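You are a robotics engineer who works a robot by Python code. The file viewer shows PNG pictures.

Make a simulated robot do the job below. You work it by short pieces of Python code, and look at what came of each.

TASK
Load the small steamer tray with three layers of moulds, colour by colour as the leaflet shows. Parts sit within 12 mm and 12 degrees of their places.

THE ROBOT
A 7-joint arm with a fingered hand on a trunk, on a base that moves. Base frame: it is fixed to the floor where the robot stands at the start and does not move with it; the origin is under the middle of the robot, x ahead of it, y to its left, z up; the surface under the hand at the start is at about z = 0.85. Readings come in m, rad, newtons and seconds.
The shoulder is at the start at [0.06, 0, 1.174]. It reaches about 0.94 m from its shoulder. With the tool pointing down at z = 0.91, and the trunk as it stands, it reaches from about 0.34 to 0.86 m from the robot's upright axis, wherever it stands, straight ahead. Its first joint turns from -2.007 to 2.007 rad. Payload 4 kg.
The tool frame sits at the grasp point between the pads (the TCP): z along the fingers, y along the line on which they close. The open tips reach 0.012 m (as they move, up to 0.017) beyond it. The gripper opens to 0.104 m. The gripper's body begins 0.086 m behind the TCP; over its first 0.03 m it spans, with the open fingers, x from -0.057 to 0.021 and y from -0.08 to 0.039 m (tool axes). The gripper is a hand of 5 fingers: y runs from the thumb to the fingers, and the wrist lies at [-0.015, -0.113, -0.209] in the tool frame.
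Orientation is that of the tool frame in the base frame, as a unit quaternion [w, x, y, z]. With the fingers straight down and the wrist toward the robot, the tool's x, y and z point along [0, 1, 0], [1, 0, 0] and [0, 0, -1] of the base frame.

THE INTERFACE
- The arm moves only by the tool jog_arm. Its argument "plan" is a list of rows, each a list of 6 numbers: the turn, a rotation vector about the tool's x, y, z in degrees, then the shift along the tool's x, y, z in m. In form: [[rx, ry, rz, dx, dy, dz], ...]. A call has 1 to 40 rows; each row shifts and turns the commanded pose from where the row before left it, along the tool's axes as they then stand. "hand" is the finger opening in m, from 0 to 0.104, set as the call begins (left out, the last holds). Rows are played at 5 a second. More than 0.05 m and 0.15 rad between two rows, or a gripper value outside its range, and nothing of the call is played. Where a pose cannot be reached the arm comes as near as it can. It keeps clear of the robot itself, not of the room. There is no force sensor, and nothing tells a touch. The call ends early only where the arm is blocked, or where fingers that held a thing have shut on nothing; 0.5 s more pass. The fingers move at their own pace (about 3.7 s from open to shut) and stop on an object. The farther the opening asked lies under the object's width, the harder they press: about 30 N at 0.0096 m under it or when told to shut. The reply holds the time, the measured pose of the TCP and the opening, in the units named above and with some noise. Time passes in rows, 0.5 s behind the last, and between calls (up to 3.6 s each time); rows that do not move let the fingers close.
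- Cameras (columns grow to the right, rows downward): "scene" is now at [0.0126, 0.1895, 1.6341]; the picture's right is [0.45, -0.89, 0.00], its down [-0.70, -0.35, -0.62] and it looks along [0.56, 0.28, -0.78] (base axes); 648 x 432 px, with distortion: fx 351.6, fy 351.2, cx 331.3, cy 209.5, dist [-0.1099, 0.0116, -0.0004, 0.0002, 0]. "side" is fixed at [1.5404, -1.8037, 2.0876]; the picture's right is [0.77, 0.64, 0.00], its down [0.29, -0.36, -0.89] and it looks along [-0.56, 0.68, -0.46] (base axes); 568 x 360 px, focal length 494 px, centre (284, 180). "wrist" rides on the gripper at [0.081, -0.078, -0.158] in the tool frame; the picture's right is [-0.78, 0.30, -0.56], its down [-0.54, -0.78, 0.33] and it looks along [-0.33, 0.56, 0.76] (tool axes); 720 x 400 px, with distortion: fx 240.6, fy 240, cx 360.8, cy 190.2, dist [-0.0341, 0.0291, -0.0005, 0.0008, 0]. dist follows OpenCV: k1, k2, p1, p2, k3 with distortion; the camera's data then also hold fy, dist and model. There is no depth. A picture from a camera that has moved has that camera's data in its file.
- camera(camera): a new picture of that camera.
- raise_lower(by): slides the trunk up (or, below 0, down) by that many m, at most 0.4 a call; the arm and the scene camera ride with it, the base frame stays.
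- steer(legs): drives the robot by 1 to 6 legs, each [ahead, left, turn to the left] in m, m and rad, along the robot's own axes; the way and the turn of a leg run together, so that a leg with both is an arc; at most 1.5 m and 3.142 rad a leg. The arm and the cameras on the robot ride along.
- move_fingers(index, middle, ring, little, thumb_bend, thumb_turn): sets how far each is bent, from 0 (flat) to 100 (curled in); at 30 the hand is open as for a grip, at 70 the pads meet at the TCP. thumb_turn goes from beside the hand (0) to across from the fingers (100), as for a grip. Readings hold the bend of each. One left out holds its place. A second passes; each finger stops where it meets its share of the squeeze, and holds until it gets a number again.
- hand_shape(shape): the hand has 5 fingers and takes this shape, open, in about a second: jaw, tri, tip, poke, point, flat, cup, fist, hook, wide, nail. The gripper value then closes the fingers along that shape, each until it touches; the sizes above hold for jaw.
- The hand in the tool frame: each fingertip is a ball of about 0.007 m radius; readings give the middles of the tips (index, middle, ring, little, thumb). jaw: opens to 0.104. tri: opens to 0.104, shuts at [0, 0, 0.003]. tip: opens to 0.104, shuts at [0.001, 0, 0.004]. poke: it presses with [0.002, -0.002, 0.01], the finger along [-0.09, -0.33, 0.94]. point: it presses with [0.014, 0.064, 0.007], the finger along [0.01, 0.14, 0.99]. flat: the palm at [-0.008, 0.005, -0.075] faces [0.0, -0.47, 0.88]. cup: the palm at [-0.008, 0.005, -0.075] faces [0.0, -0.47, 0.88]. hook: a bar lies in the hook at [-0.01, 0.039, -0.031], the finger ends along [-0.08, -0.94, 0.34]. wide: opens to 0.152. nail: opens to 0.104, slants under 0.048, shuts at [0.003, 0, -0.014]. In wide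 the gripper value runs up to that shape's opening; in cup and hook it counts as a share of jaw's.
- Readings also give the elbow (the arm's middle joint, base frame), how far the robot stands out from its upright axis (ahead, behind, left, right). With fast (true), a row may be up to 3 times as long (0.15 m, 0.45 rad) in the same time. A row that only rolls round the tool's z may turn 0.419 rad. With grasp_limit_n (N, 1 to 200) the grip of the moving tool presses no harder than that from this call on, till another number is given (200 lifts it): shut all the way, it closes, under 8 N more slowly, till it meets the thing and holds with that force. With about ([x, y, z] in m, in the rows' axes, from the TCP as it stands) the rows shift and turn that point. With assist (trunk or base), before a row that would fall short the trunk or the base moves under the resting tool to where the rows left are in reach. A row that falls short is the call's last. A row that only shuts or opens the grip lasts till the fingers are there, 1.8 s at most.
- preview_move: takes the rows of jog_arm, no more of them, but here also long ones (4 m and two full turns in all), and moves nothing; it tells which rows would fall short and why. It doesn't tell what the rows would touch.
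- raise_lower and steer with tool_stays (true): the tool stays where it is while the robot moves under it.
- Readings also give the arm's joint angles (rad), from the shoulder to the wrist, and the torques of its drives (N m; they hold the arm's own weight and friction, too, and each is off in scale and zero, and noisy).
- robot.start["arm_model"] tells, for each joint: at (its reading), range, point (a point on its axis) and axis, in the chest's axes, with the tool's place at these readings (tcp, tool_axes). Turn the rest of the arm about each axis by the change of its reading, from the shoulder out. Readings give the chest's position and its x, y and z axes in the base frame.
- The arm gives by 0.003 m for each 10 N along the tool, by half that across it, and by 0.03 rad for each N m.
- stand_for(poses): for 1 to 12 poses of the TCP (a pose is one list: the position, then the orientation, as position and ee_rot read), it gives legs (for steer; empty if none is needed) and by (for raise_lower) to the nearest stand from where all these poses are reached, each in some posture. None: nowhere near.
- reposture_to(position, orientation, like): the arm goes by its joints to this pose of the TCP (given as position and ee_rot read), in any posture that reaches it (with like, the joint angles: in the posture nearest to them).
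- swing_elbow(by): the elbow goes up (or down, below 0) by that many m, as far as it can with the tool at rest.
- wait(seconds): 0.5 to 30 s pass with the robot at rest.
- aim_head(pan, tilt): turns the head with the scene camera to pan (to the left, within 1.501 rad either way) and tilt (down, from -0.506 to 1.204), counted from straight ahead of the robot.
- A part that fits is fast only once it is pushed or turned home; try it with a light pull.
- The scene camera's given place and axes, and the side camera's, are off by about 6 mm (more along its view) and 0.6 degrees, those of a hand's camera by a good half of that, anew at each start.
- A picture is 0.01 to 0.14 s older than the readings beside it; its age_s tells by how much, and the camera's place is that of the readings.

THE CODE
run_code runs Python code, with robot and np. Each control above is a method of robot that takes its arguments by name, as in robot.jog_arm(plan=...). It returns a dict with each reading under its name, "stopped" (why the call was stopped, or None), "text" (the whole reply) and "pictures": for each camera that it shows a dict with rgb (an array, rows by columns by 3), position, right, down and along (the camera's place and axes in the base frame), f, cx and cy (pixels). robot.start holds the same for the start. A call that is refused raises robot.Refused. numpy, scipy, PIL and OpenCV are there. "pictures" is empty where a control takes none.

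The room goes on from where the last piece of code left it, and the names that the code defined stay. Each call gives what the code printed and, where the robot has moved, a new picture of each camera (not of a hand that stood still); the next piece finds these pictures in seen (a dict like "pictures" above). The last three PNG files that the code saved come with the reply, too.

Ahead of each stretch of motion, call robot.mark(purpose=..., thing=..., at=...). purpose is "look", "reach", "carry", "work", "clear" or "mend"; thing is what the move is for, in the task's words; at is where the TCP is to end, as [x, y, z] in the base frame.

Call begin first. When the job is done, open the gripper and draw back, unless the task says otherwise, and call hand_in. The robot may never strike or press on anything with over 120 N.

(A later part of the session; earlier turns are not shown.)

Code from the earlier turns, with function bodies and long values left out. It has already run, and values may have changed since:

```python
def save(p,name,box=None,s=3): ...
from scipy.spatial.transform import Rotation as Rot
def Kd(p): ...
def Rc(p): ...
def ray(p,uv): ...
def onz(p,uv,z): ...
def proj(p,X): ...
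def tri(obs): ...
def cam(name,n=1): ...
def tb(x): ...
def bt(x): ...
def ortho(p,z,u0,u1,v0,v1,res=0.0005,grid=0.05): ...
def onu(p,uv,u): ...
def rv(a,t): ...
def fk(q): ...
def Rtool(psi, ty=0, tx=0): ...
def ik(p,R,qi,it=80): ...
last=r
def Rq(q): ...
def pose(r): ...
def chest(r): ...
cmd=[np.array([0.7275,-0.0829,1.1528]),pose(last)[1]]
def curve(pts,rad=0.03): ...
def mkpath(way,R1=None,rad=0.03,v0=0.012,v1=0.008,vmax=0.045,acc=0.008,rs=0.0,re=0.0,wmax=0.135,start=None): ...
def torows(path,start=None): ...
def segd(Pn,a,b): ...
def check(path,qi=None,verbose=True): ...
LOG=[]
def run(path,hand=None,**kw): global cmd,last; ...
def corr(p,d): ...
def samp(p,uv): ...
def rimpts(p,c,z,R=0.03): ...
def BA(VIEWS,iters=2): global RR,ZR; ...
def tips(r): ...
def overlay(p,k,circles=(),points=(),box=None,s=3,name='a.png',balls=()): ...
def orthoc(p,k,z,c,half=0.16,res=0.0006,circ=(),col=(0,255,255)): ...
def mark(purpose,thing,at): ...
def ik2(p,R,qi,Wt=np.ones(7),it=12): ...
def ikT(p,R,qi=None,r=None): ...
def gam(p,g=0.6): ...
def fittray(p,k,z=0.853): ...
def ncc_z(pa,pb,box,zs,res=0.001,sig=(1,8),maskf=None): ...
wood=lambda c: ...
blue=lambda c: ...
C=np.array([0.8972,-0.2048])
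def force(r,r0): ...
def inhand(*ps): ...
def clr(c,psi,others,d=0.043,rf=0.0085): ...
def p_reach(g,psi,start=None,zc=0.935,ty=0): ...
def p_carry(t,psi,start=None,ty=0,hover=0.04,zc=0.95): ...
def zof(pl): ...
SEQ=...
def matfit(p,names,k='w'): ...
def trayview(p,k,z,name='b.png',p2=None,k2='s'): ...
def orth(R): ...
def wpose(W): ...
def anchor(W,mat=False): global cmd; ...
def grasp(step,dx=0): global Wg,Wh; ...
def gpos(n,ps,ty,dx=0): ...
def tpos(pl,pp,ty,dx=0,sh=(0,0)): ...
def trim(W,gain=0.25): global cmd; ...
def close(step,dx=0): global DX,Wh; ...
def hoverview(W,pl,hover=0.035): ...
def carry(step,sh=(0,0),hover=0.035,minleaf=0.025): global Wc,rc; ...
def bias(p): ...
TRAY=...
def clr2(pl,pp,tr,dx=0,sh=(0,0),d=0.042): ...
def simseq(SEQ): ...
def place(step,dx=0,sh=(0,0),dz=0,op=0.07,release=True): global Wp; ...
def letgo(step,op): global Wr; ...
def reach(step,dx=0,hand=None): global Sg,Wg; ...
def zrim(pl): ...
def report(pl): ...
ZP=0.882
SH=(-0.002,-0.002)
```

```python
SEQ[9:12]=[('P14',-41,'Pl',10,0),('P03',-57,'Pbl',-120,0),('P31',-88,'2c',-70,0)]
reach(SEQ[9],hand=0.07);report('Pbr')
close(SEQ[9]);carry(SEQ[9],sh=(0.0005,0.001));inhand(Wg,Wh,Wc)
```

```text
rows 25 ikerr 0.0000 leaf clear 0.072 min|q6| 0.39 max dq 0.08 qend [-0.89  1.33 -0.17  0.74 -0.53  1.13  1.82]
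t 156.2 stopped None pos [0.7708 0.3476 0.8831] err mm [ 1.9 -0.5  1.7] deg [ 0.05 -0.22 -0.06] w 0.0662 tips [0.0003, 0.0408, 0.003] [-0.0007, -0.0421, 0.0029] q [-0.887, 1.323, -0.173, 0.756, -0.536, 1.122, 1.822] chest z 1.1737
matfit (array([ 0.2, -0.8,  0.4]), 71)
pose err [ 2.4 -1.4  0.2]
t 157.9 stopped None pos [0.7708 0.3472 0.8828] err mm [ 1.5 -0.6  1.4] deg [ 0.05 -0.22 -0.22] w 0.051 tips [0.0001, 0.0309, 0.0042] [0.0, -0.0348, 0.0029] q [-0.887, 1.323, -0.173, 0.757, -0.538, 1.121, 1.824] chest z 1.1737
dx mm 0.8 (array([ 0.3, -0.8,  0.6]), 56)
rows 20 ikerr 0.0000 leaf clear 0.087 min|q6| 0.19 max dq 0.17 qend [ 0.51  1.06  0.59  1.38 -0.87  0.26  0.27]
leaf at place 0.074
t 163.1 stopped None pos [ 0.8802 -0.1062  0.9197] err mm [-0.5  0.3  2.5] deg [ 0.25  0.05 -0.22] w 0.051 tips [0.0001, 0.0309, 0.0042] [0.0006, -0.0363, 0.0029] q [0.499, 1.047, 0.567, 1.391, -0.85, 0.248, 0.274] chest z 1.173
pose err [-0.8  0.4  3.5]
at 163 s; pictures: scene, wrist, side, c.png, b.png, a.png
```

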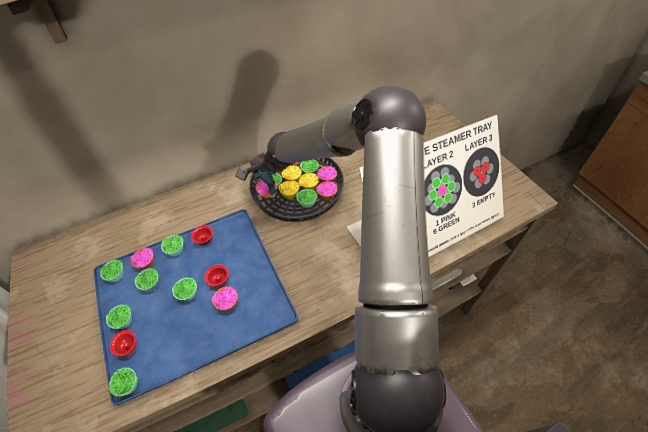

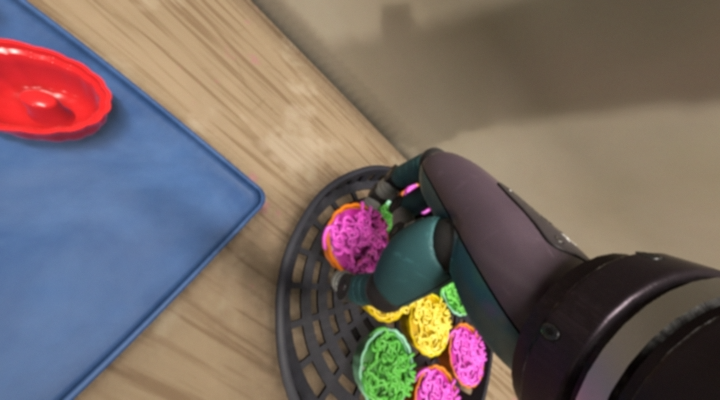

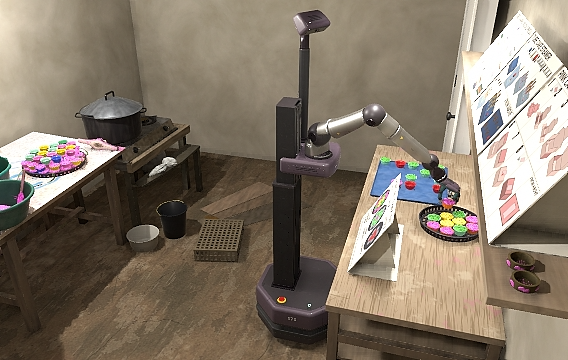

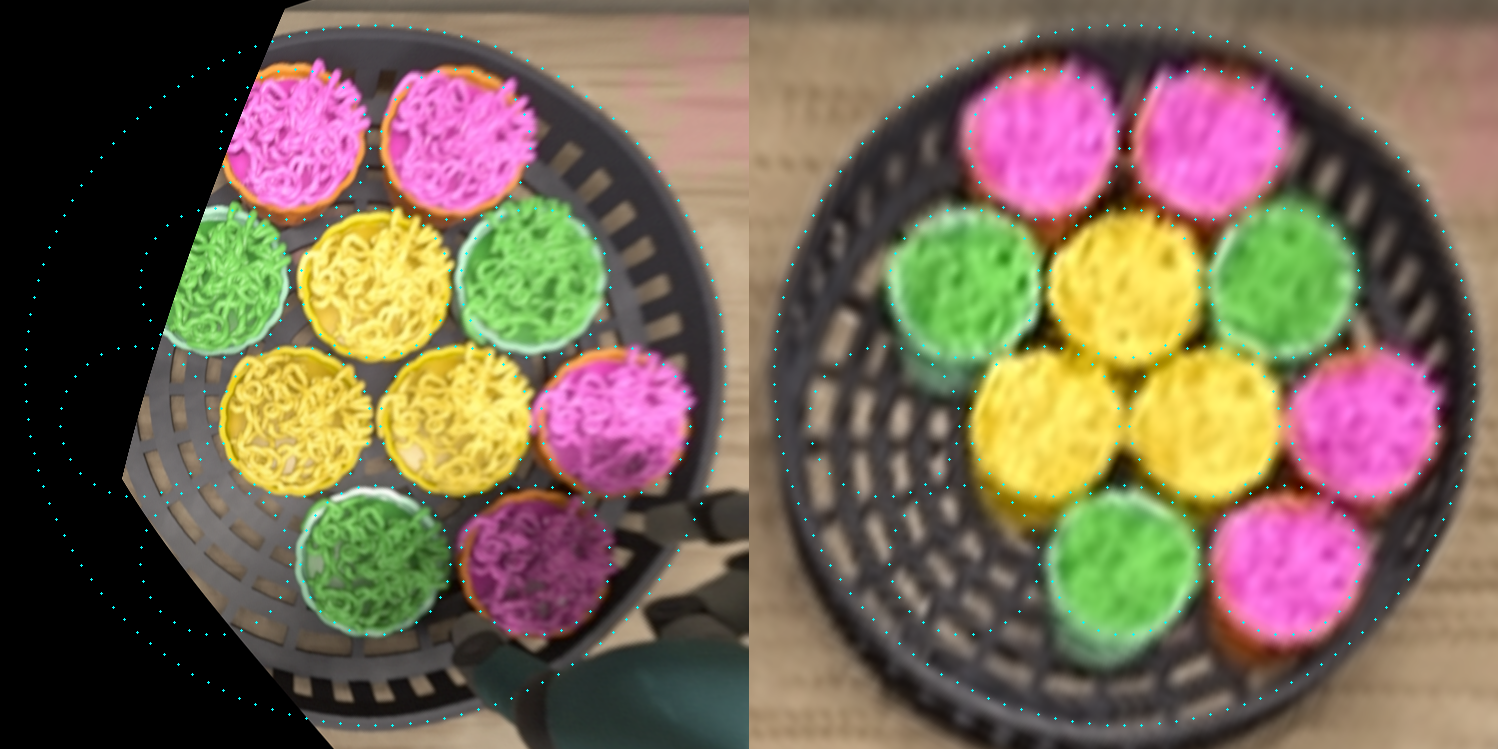

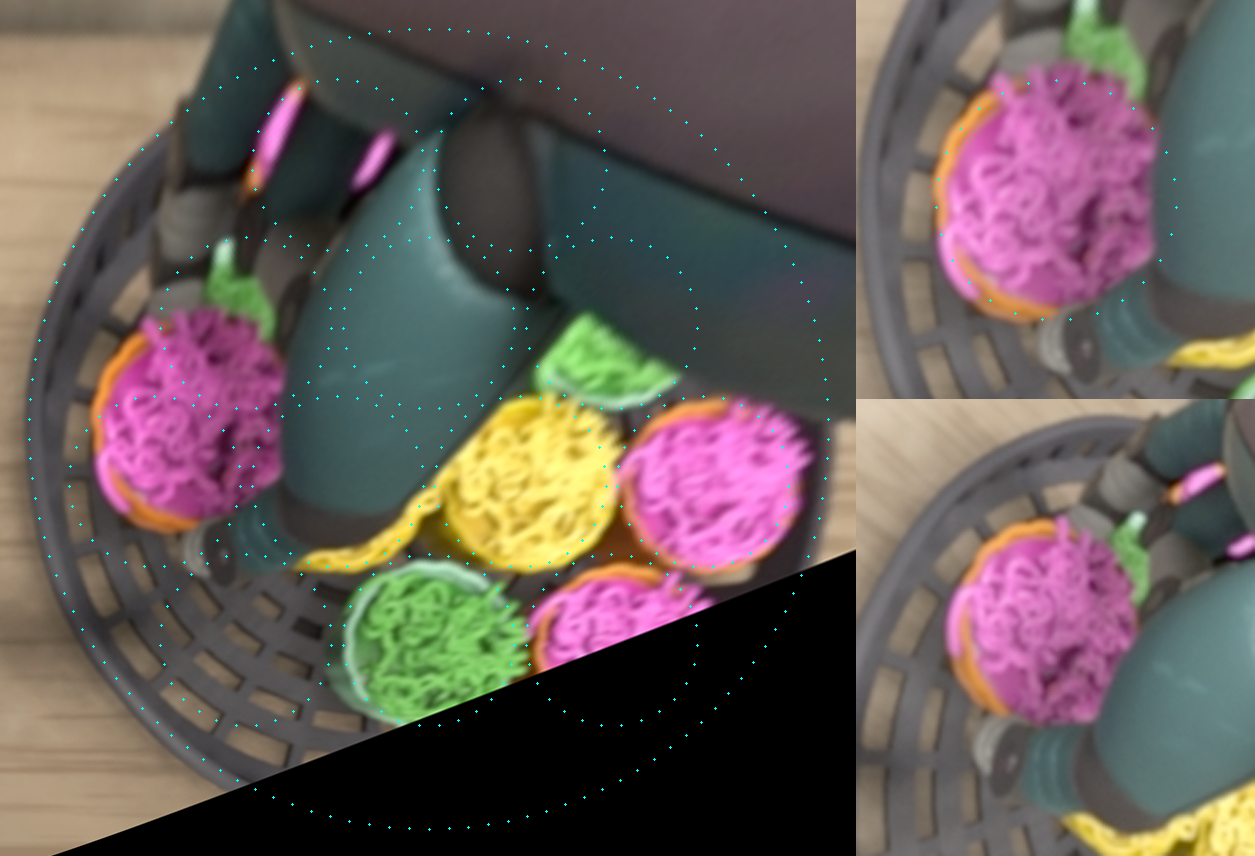

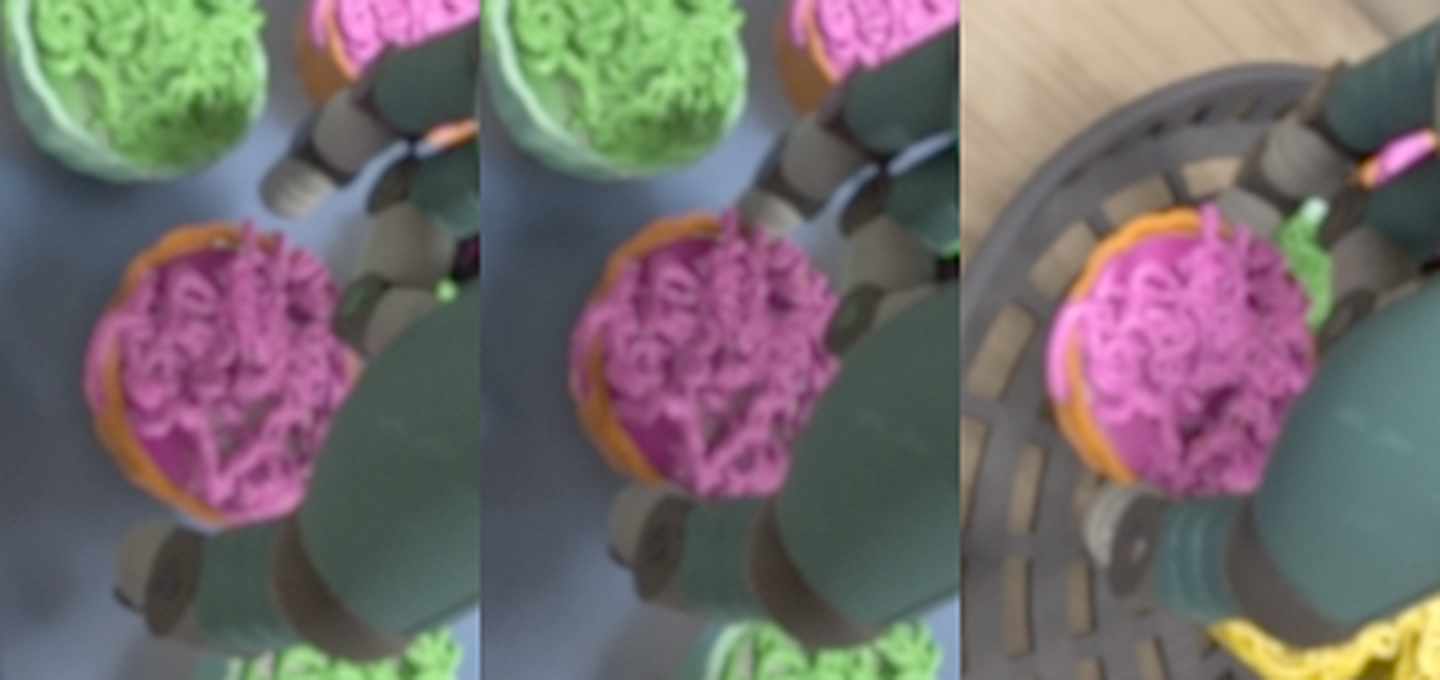

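```python
place(SEQ[9],DX,sh=(0.0005,0.0005),dz=-0.0012,op=0.066)
dr=np.mean([Rot.from_matrix(l[1].T@l[3]).as_rotvec() for l in LOG[14:]],0);print(np.degrees(dr))
cmd[1]=cmd[1]@Rot.from_rotvec(dr).as_matrix()
def bias(p): return np.array([0,0.001*(p[1]+0.05),0.002*(p[1]+0.05)])
reach(SEQ[10],dx=-0.003,hand=0.074);report('Pl')
close(SEQ[10]);SH=(-0.002,0.001);print(clr2('Pbl',-120,TRAY,DX,SH,0.04))
carry(SEQ[10],sh=SH);inhand(Wg,Wh,Wc)
```

```text
t 164.6 stopped None pos [ 0.8817 -0.1071  0.8819] err mm [ 0.9 -0.   0.9] deg [ 0.25  0.05 -0.22] w 0.0512 tips [0.0001, 0.0309, 0.0042] [0.0013, -0.0362, 0.0028] q [0.456, 1.108, 0.496, 1.368, -0.86, 0.178, 0.298] chest z 1.173
force (array([ 0.3,  0.2, -0.4]), array([ 0.04, -0.23, -0.25,  0.08, -0.05, -0.2 ,  0.01]))
t 166.5 stopped None pos [ 0.8801 -0.1067  0.9062] err mm [-0.7  0.3  0.2] deg [ 0.25  0.05 -0.22] w 0.0679 tips [0.0004, 0.0404, 0.0049] [0.0009, -0.0405, 0.003] q [0.482, 1.066, 0.538, 1.384, -0.843, 0.22, 0.276] chest z 1.1729
pose err [-0.3  0.3  0.7]
[0.0175 0.0416 0.1364]
rows 19 ikerr 0.0000 leaf clear 0.091 min|q6| 0.19 max dq 0.21 qend [-0.73  1.43 -0.25  0.53 -0.41  1.29  1.83]
t 171.5 stopped None pos [0.8362 0.2653 0.8831] err mm [0.3 0.3 0.7] deg [-0.23 -0.02 -0.09] w 0.0751 tips [0.0005, 0.0442, 0.0042] [0.0004, -0.0446, 0.003] q [-0.73, 1.424, -0.229, 0.548, -0.435, 1.286, 1.84] chest z 1.1748
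matfit (array([-0.5,  0.1,  1.7]), 73)
pose err [-0.1 -0.4  0.5]
t 173.4 stopped None pos [0.8362 0.2653 0.8832] err mm [0.4 0.3 0.7] deg [-0.23 -0.02 -0.09] w 0.0502 tips [0.0001, 0.0319, 0.0036] [-0.0001, -0.0339, 0.003] q [-0.73, 1.424, -0.229, 0.548, -0.435, 1.286, 1.84] chest z 1.1748
dx mm -3.1 (array([-0.8, -0. ,  1.2]), 61)
[ 2.8 22.4  2.4  8.1  5.9  3.6]
rows 18 ikerr 0.0000 leaf clear 0.198 min|q6| 1.29 max dq 0.08 qend [-0.21  1.21 -0.38  0.93 -0.19  1.38  2.18]
leaf at place 0.198
t 177.6 stopped None pos [ 0.8187 -0.1377  0.9164] err mm [ 0.9  2.  -0.8] deg [0.1  0.2  0.06] w 0.0505 tips [0.0007, 0.0327, 0.0034] [-0.0007, -0.0355, 0.0027] q [-0.204, 1.203, -0.358, 0.937, -0.213, 1.386, 2.19] chest z 1.1738
pose err [ 0.3  1.7 -0.4]
at 178 s; pictures: scene, wrist, side, c.png, b.png, a.png
```

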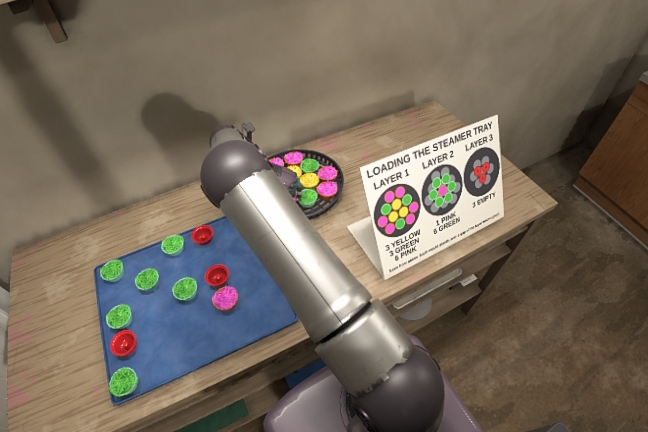

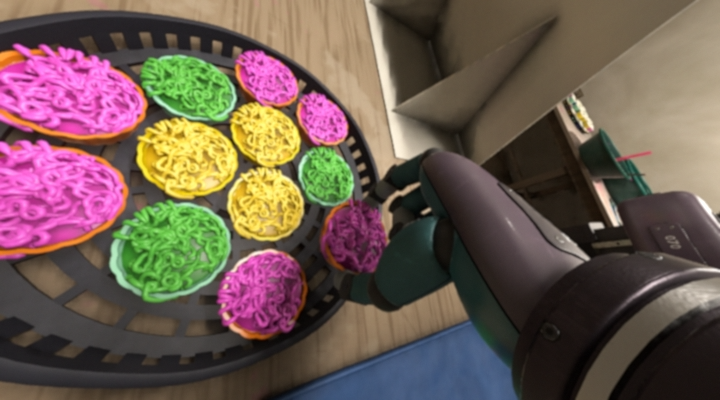

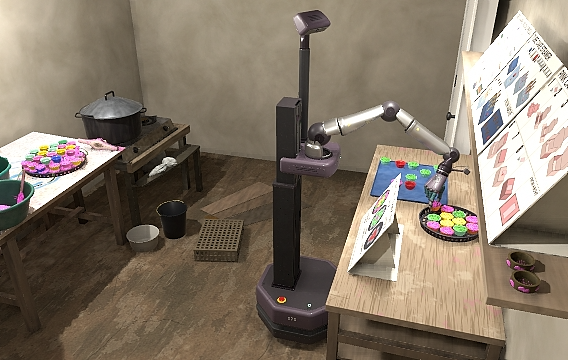

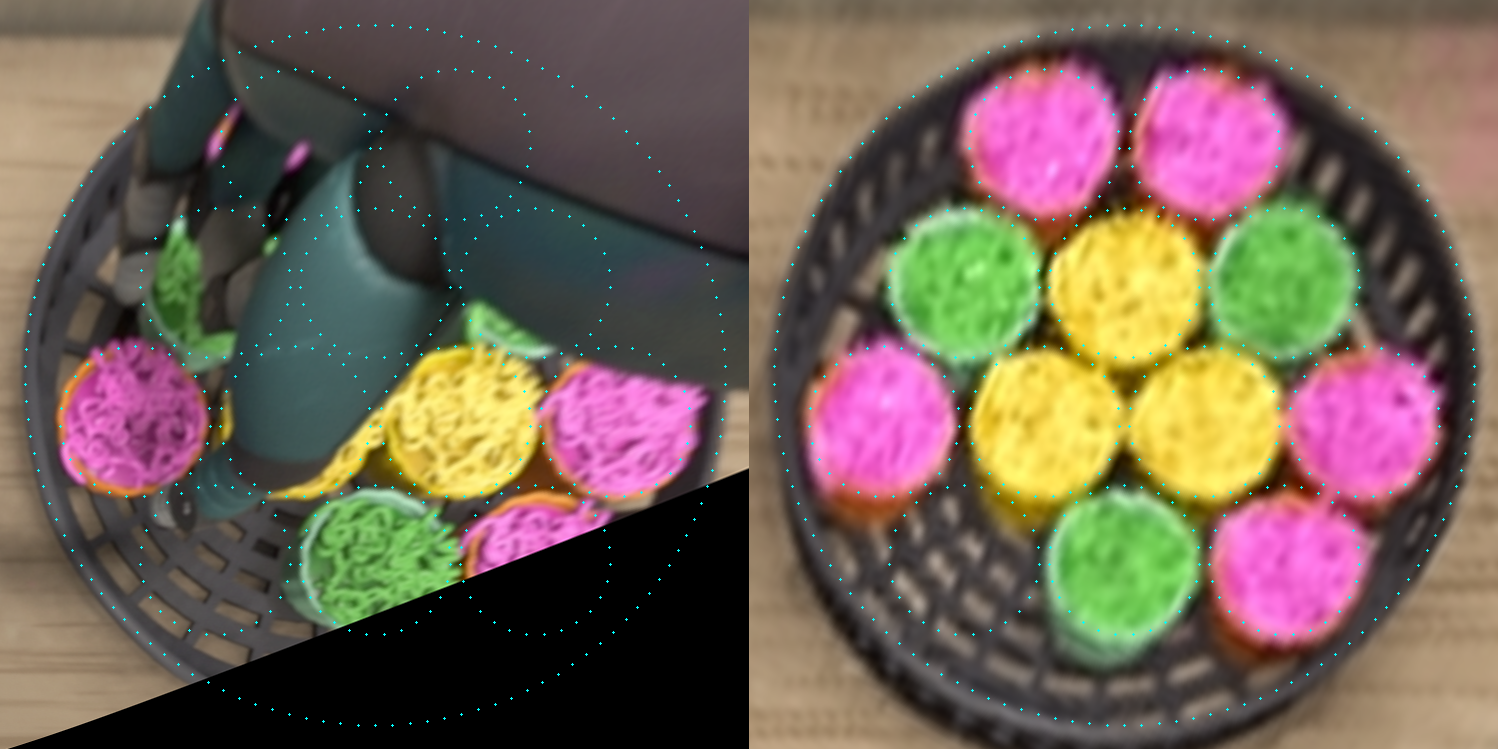

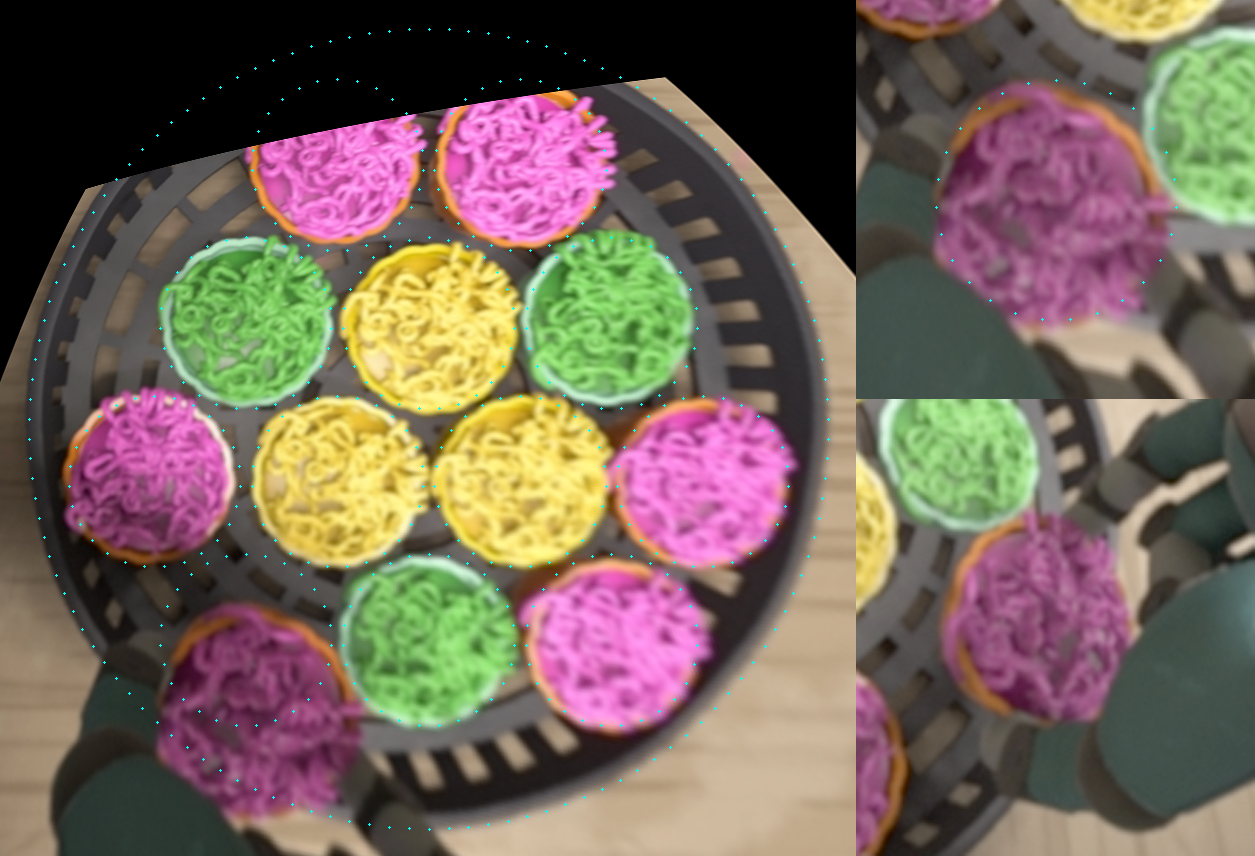

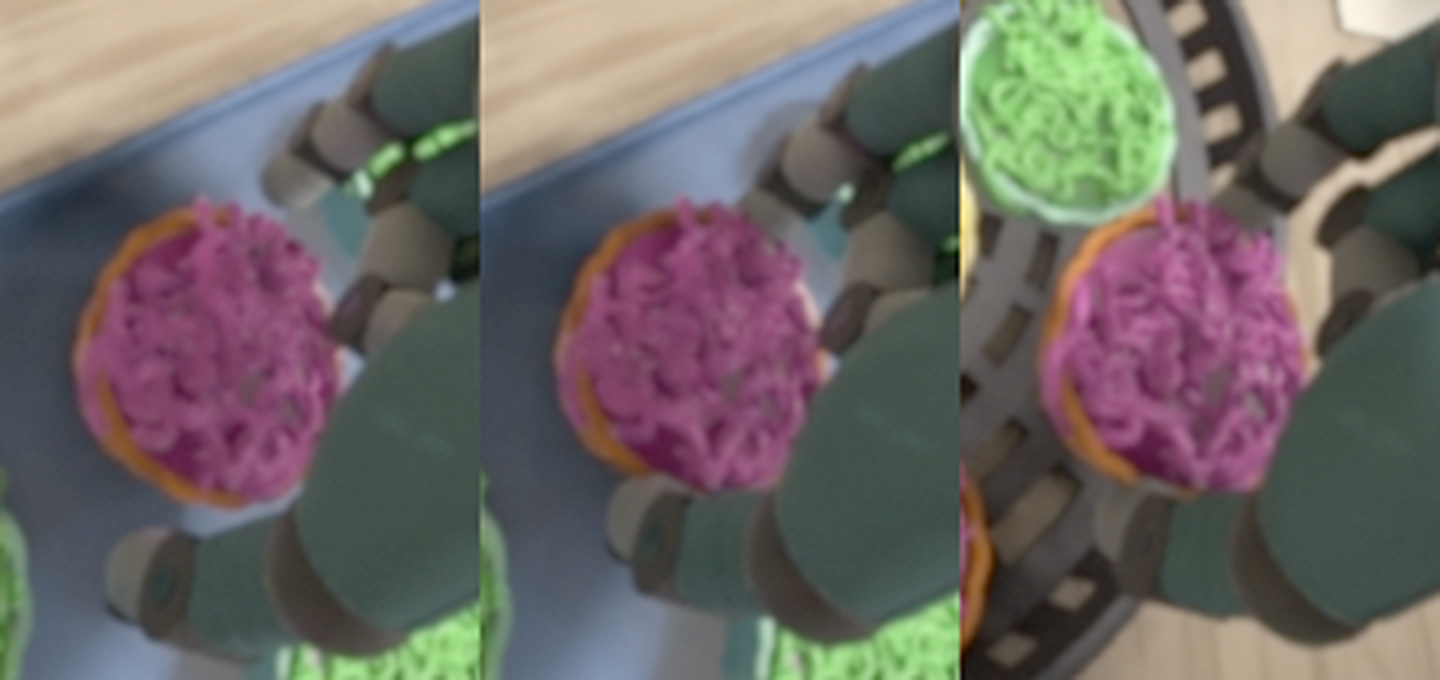

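```python
place(SEQ[10],DX,sh=(-0.0018,0.0008),dz=0.0005,op=0.064)
reach(SEQ[11],hand=0.074);report('Pbl')
HL=0.030
def zof(pl): return ZP+HL*({'2':1,'3':2}.get(pl[0],0))
close(SEQ[11]);carry(SEQ[11],sh=(-0.0005,-0.001),hover=0.02);inhand(Wg,Wh,Wc)
```

```text
t 179.2 stopped None pos [ 0.8175 -0.1392  0.8824] err mm [-0.4  0.6 -0.3] deg [0.1  0.2  0.06] w 0.051 tips [0.0007, 0.0327, 0.0034] [-0.0005, -0.0348, 0.0026] q [-0.199, 1.267, -0.354, 0.916, -0.202, 1.347, 2.21] chest z 1.1738
force (array([-0.1,  0.6,  1.2]), array([ 0.32,  0.75, -0.08,  0.18,  0.04,  0.04, -0.02]))
t 181.2 stopped None pos [ 0.817  -0.1407  0.9068] err mm [-1.  -0.9 -0.9] deg [0.1  0.2  0.06] w 0.0661 tips [-0.0004, 0.0396, 0.0039] [0.0005, -0.0396, 0.0025] q [-0.202, 1.223, -0.361, 0.932, -0.206, 1.372, 2.19] chest z 1.1737
pose err [-0.3 -0.8  0.1]
rows 18 ikerr 0.0000 leaf clear 0.191 min|q6| 0.99 max dq 0.10 qend [-0.84  0.93 -0.26  1.66 -0.37  0.99  2.46]
t 185.3 stopped None pos [0.6248 0.1039 0.8837] err mm [-1.1  0.2  1. ] deg [ 0.    0.   -0.11] w 0.0752 tips [-0.0002, 0.044, 0.0045] [-0.0002, -0.045, 0.0027] q [-0.833, 0.929, -0.244, 1.667, -0.382, 0.997, 2.473] chest z 1.1755
matfit (array([ 0.8, -0.6,  0.3]), 103)
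pose err [-0.9  0.   1.4]
t 187.1 stopped None pos [0.6248 0.1039 0.8835] err mm [-1.   0.2  0.6] deg [ 0.    0.   -0.11] w 0.0521 tips [-0.0003, 0.0318, 0.0038] [-0.0008, -0.0351, 0.0022] q [-0.831, 0.929, -0.244, 1.667, -0.382, 0.997, 2.473] chest z 1.1755
dx mm -1.0 (array([ 0.7, -0.4,  0.4]), 88)
rows 18 ikerr 0.0000 leaf clear 0.172 min|q6| 0.81 max dq 0.09 qend [-0.05  1.12 -0.25  1.04 -0.53  0.81  1.53]
leaf at place 0.167
t 192.1 stopped None pos [ 0.8978 -0.2091  0.9319] err mm [ 1.4 -1.5 -0.4] deg [ 0.11 -0.23 -0.07] w 0.0521 tips [-0.0003, 0.0318, 0.0038] [-0.0008, -0.0351, 0.0022] q [-0.059, 1.115, -0.271, 1.052, -0.504, 0.799, 1.525] chest z 1.1747
pose err [ 1.  -0.7  0.7]
at 192 s; pictures: scene, wrist, side, c.png, b.png, a.png
```

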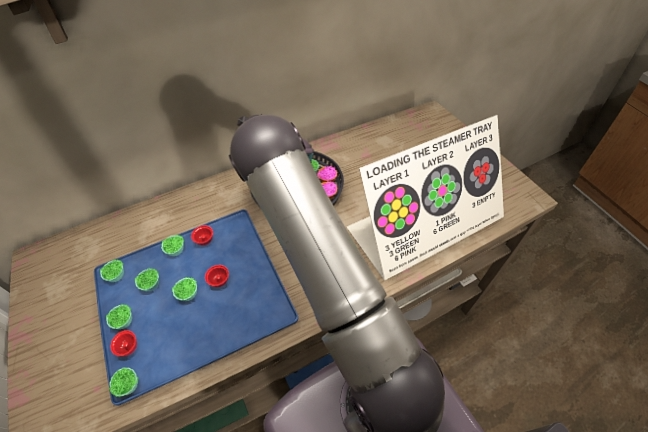

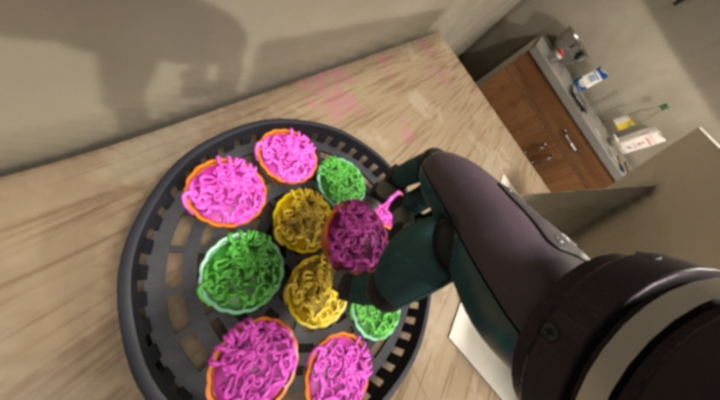

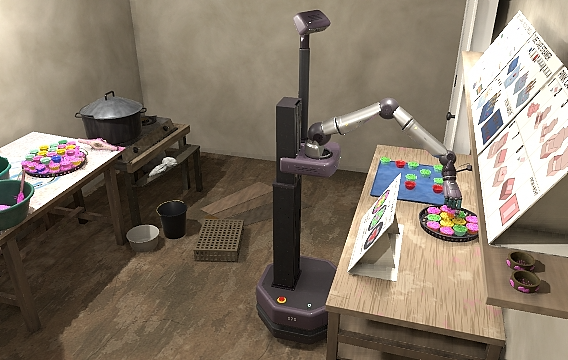

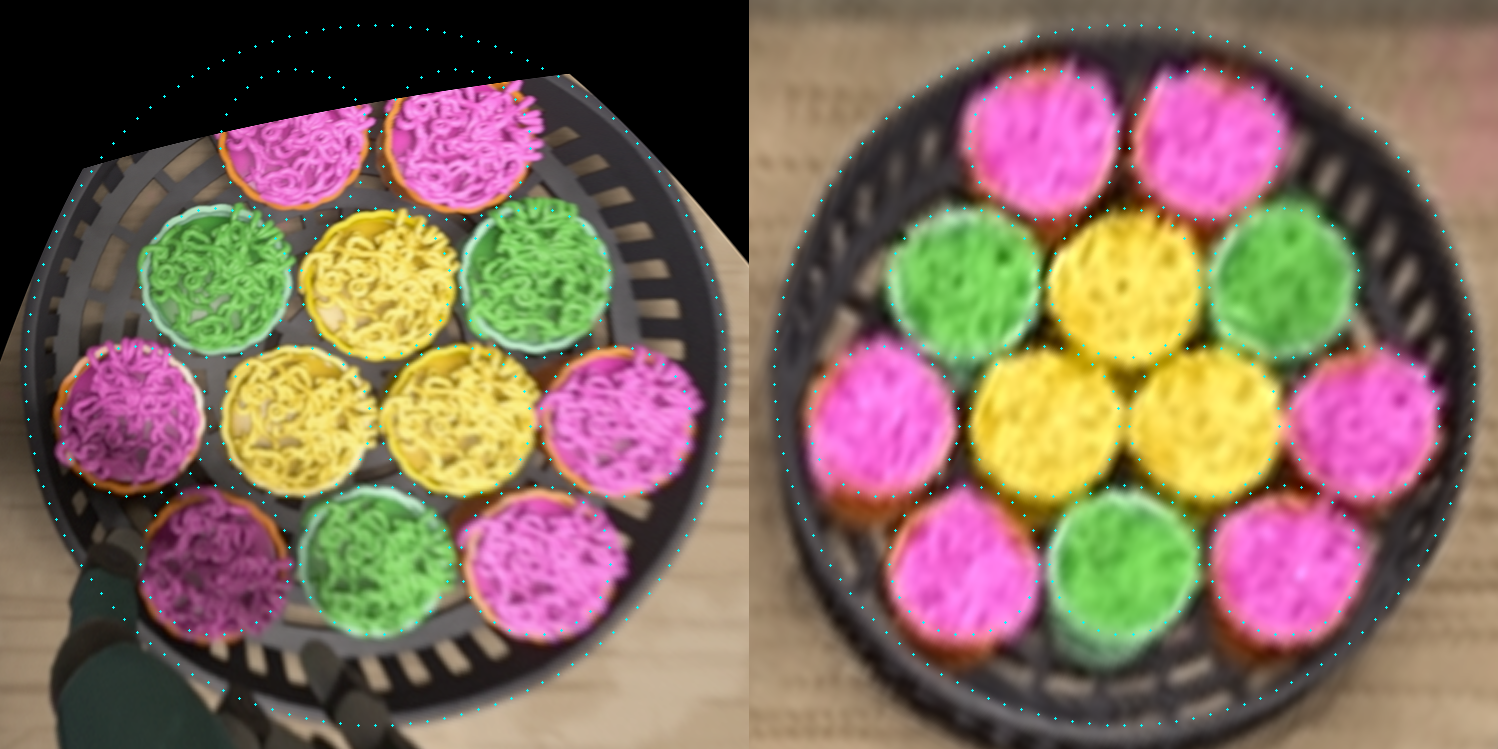

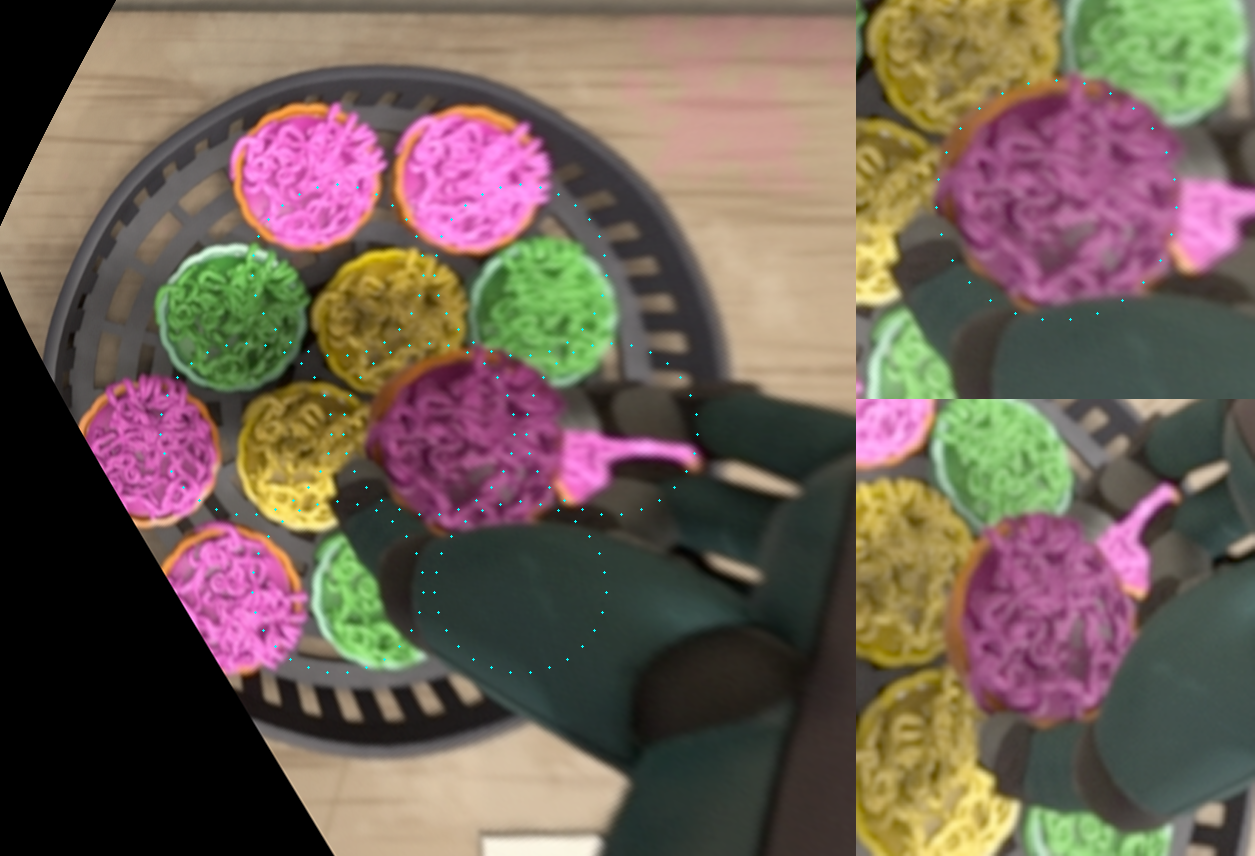

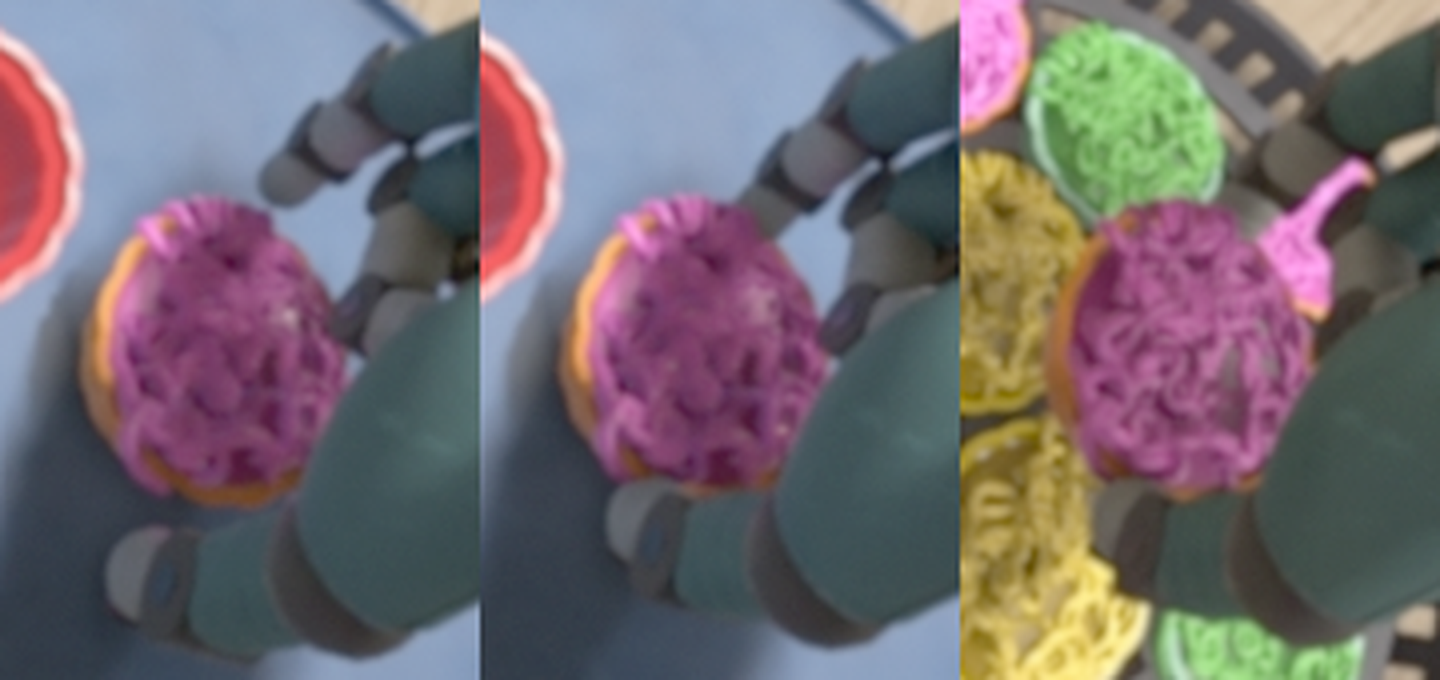

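```python
n,ps,pl,pp,ty=SEQ[11];t=tpos(pl,pp,ty,DX,(-0.001,-0.0007));r0=last
t[2]=0.9135
r=run(mkpath([t],v0=0.006,v1=0.002,acc=0.002));F=force(r,r0);print(F);Ws=[cam('wrist',2)]
for i in range(3):
    if F[1][1]>1.2: break
    r=run([(cmd[0]+[0,0,-0.0018],cmd[1])]);F=force(r,r0);print(F);Ws.append(cam('wrist',2))
inhand(*([Wc]+Ws)[-3:]);print(cmd[0])
```

```text
t 193.4 stopped None pos [ 0.8969 -0.2065  0.9139] err mm [1.  0.8 0.4] deg [ 0.11 -0.23 -0.07] w 0.0521 tips [-0.0003, 0.0318, 0.0038] [-0.0008, -0.0351, 0.0022] q [-0.065, 1.148, -0.278, 1.049, -0.504, 0.775, 1.546] chest z 1.1747
(array([ 1.1, -0. , -0.2]), array([ 0.06,  0.04, -0.21,  0.66, -0.03, -0.14,  0.  ]))
t 193.9 stopped None pos [ 0.8963 -0.2072  0.9121] err mm [0.4 0.1 0.4] deg [ 0.11 -0.23 -0.07] w 0.0523 tips [-0.0003, 0.0318, 0.0038] [0.0001, -0.0353, 0.0032] q [-0.066, 1.15, -0.279, 1.051, -0.504, 0.773, 1.548] chest z 1.1747
(array([-0. ,  0.2,  1.6]), array([ 0.33,  0.89,  0.35,  0.64,  0.14, -0.13, -0.06]))
t 194.3 stopped None pos [ 0.8964 -0.2071  0.9119] err mm [0.5 0.1 2. ] deg [ 0.11 -0.23 -0.07] w 0.0521 tips [-0.0003, 0.0318, 0.0038] [0.0001, -0.0353, 0.0032] q [-0.065, 1.15, -0.278, 1.049, -0.504, 0.773, 1.548] chest z 1.1747
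(array([-0.3, -0.3,  2. ]), array([-0.33,  1.28,  0.32,  0.55,  0.2 , -0.04,  0.02]))
[ 0.8959 -0.2073  0.9099]
at 194 s; pictures: scene, wrist, side, a.png
```

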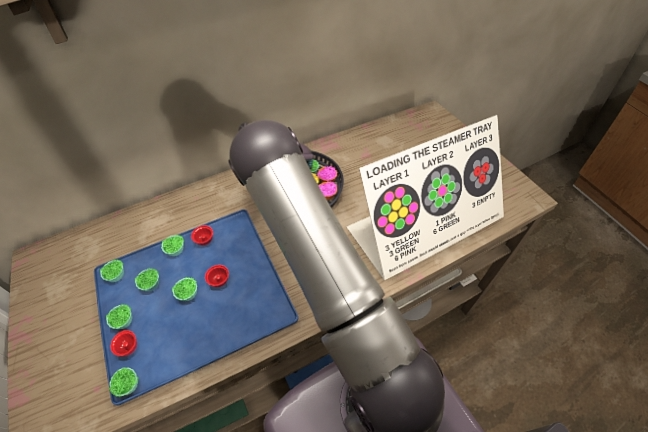

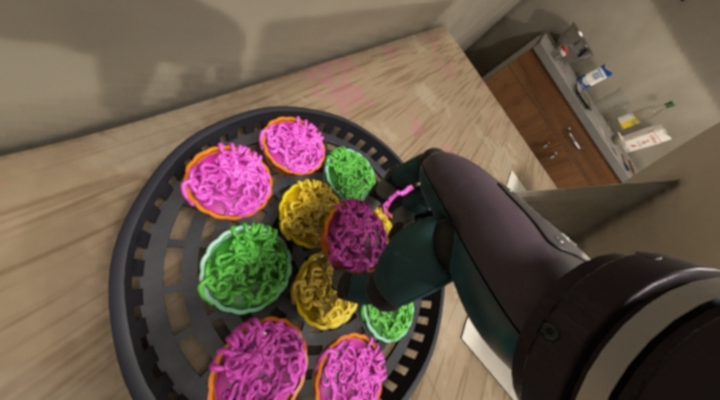

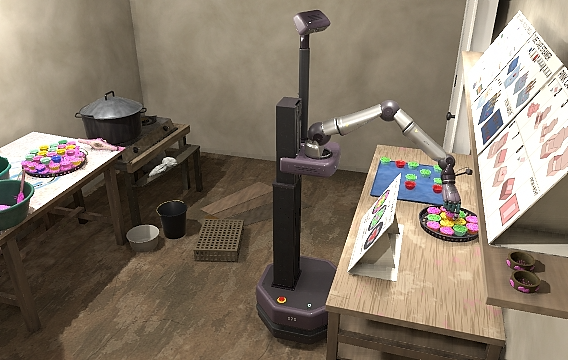

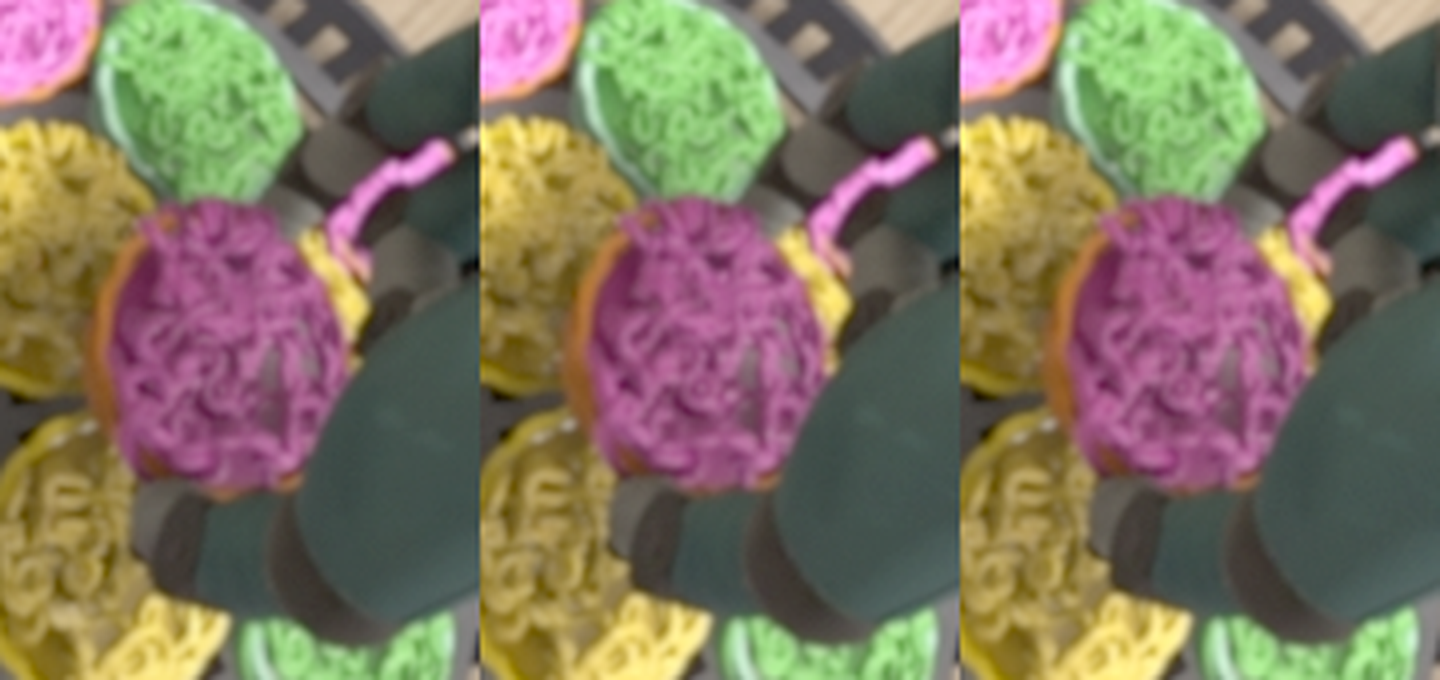

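```python
Wp=Ws[-1];TRAY['2c']=C+[-0.0005,-0.0008]
letgo(SEQ[11],0.073)
SEQ[12:]=[('G02',-55,'2_-30',-76,3),('G44',-32,'2_30',-30,0),('G04',-5,'2_90',10,0),('G24',-43,'2_-90',-38,0),('G13',-72,'2_-150',-78,0),('G22',-62,'2_150',-120,0),
 ('R21',-85,'3_-60',-70,0),('R01',-72,'3_180',-77,0),('R34',-45,'3_60',-35,0)]
simseq(SEQ[12:])
trayview(Wr,'w',0.91,name='c.png');inhand(Wc,Wp,Wr)
```

```text
t 196.3 stopped None pos [ 0.8955 -0.2078  0.9344] err mm [-0.4 -0.6 -0.5] deg [ 0.11 -0.23 -0.07] w 0.0747 tips [-0.0009, 0.0443, 0.0038] [0.0009, -0.0459, 0.0031] q [-0.052, 1.101, -0.25, 1.065, -0.529, 0.803, 1.538] chest z 1.1743
pose err [-0.9  0.3  0.5]
G02 -55 clr 16 e 0.000 q6 0.81 [-0.6  1.2 -0.2  1.  -0.6  1.   1.9] | 2_-30 -76 3 [50.  50.   8.3 50. ] e 0.000 leaf 0.145 q6 0.94 [ 0.   1.3 -0.2  0.6 -0.5  1.   1.5]
G44 -32 clr 13 e 0.000 q6 0.71 [-1.2  1.  -0.1  1.4 -0.7  0.9  2.2] | 2_30 -30 0 [18.8 50.  18.7 50. ] e 0.000 leaf 0.137 q6 0.43 [ 0.1  1.2  0.1  1.  -0.7  0.5  0.9]
G04 -5 clr 50 e 0.000 q6 0.47 [-0.7  1.3  0.   0.8 -0.8  0.7  1.3] | 2_90 10 0 [ 4.2 50.  32.  50. ] e 0.000 leaf 0.064 q6 0.29 [ 0.6  1.1  0.6  1.3 -0.8  0.3  0.1]
G24 -43 clr 10 e 0.000 q6 0.17 [-1.1  1.2 -0.3  1.  -0.4  1.   1.9] | 2_-90 -38 0 [24.5 50.  11.1 50. ] e 0.000 leaf 0.081 q6 0.33 [ 0.2  1.1 -0.1  1.2 -0.5  0.3  0.9]
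G13 -72 clr 50 e 0.000 q6 0.33 [-0.9  1.4 -0.4  0.7 -0.2  1.4  2.1] | 2_-150 -78 0 [10.1 50.  25.9 50. ] e 0.000 leaf 0.133 q6 0.71 [-0.2  1.1 -0.5  1.2 -0.3  0.7  1.5]
G22 -62 clr 10 e 0.000 q6 0.71 [-1.   1.1 -0.4  1.4 -0.3  0.9  2.1] | 2_150 -120 0 [-2.8 50.  -3.8 50. ] e 0.000 leaf 0.187 q6 0.90 [-0.2  1.3 -0.6  0.8 -0.   1.4  2.1]
R21 -85 clr 50 e 0.000 q6 1.01 [-0.9  1.1 -0.5  1.5 -0.2  1.   2.2] | 3_-60 -70 0 [50. 50. 50. 50.] e 0.000 leaf 0.166 q6 0.83 [-0.1  1.2 -0.4  0.9 -0.2  0.8  1.3]
R01 -72 clr 50 e 0.000 q6 0.83 [-0.7  1.3 -0.5  1.  -0.2  1.1  1.9] | 3_180 -77 0 [ 9.3 50.  50.  50. ] e 0.000 leaf 0.161 q6 0.80 [-0.2  1.1 -0.5  1.2 -0.3  0.8  1.5]
R34 -45 clr 50 e 0.000 q6 0.80 [-1.2  1.1 -0.4  1.2 -0.3  1.   2. ] | 3_60 -35 0 [15.2 50.  21.4 50. ] e 0.000 leaf 0.157 q6 0.41 [-0.   1.  -0.2  1.2 -0.4  0.4  0.9]
at 196 s; pictures: scene, wrist, side, c.png, a.png
```

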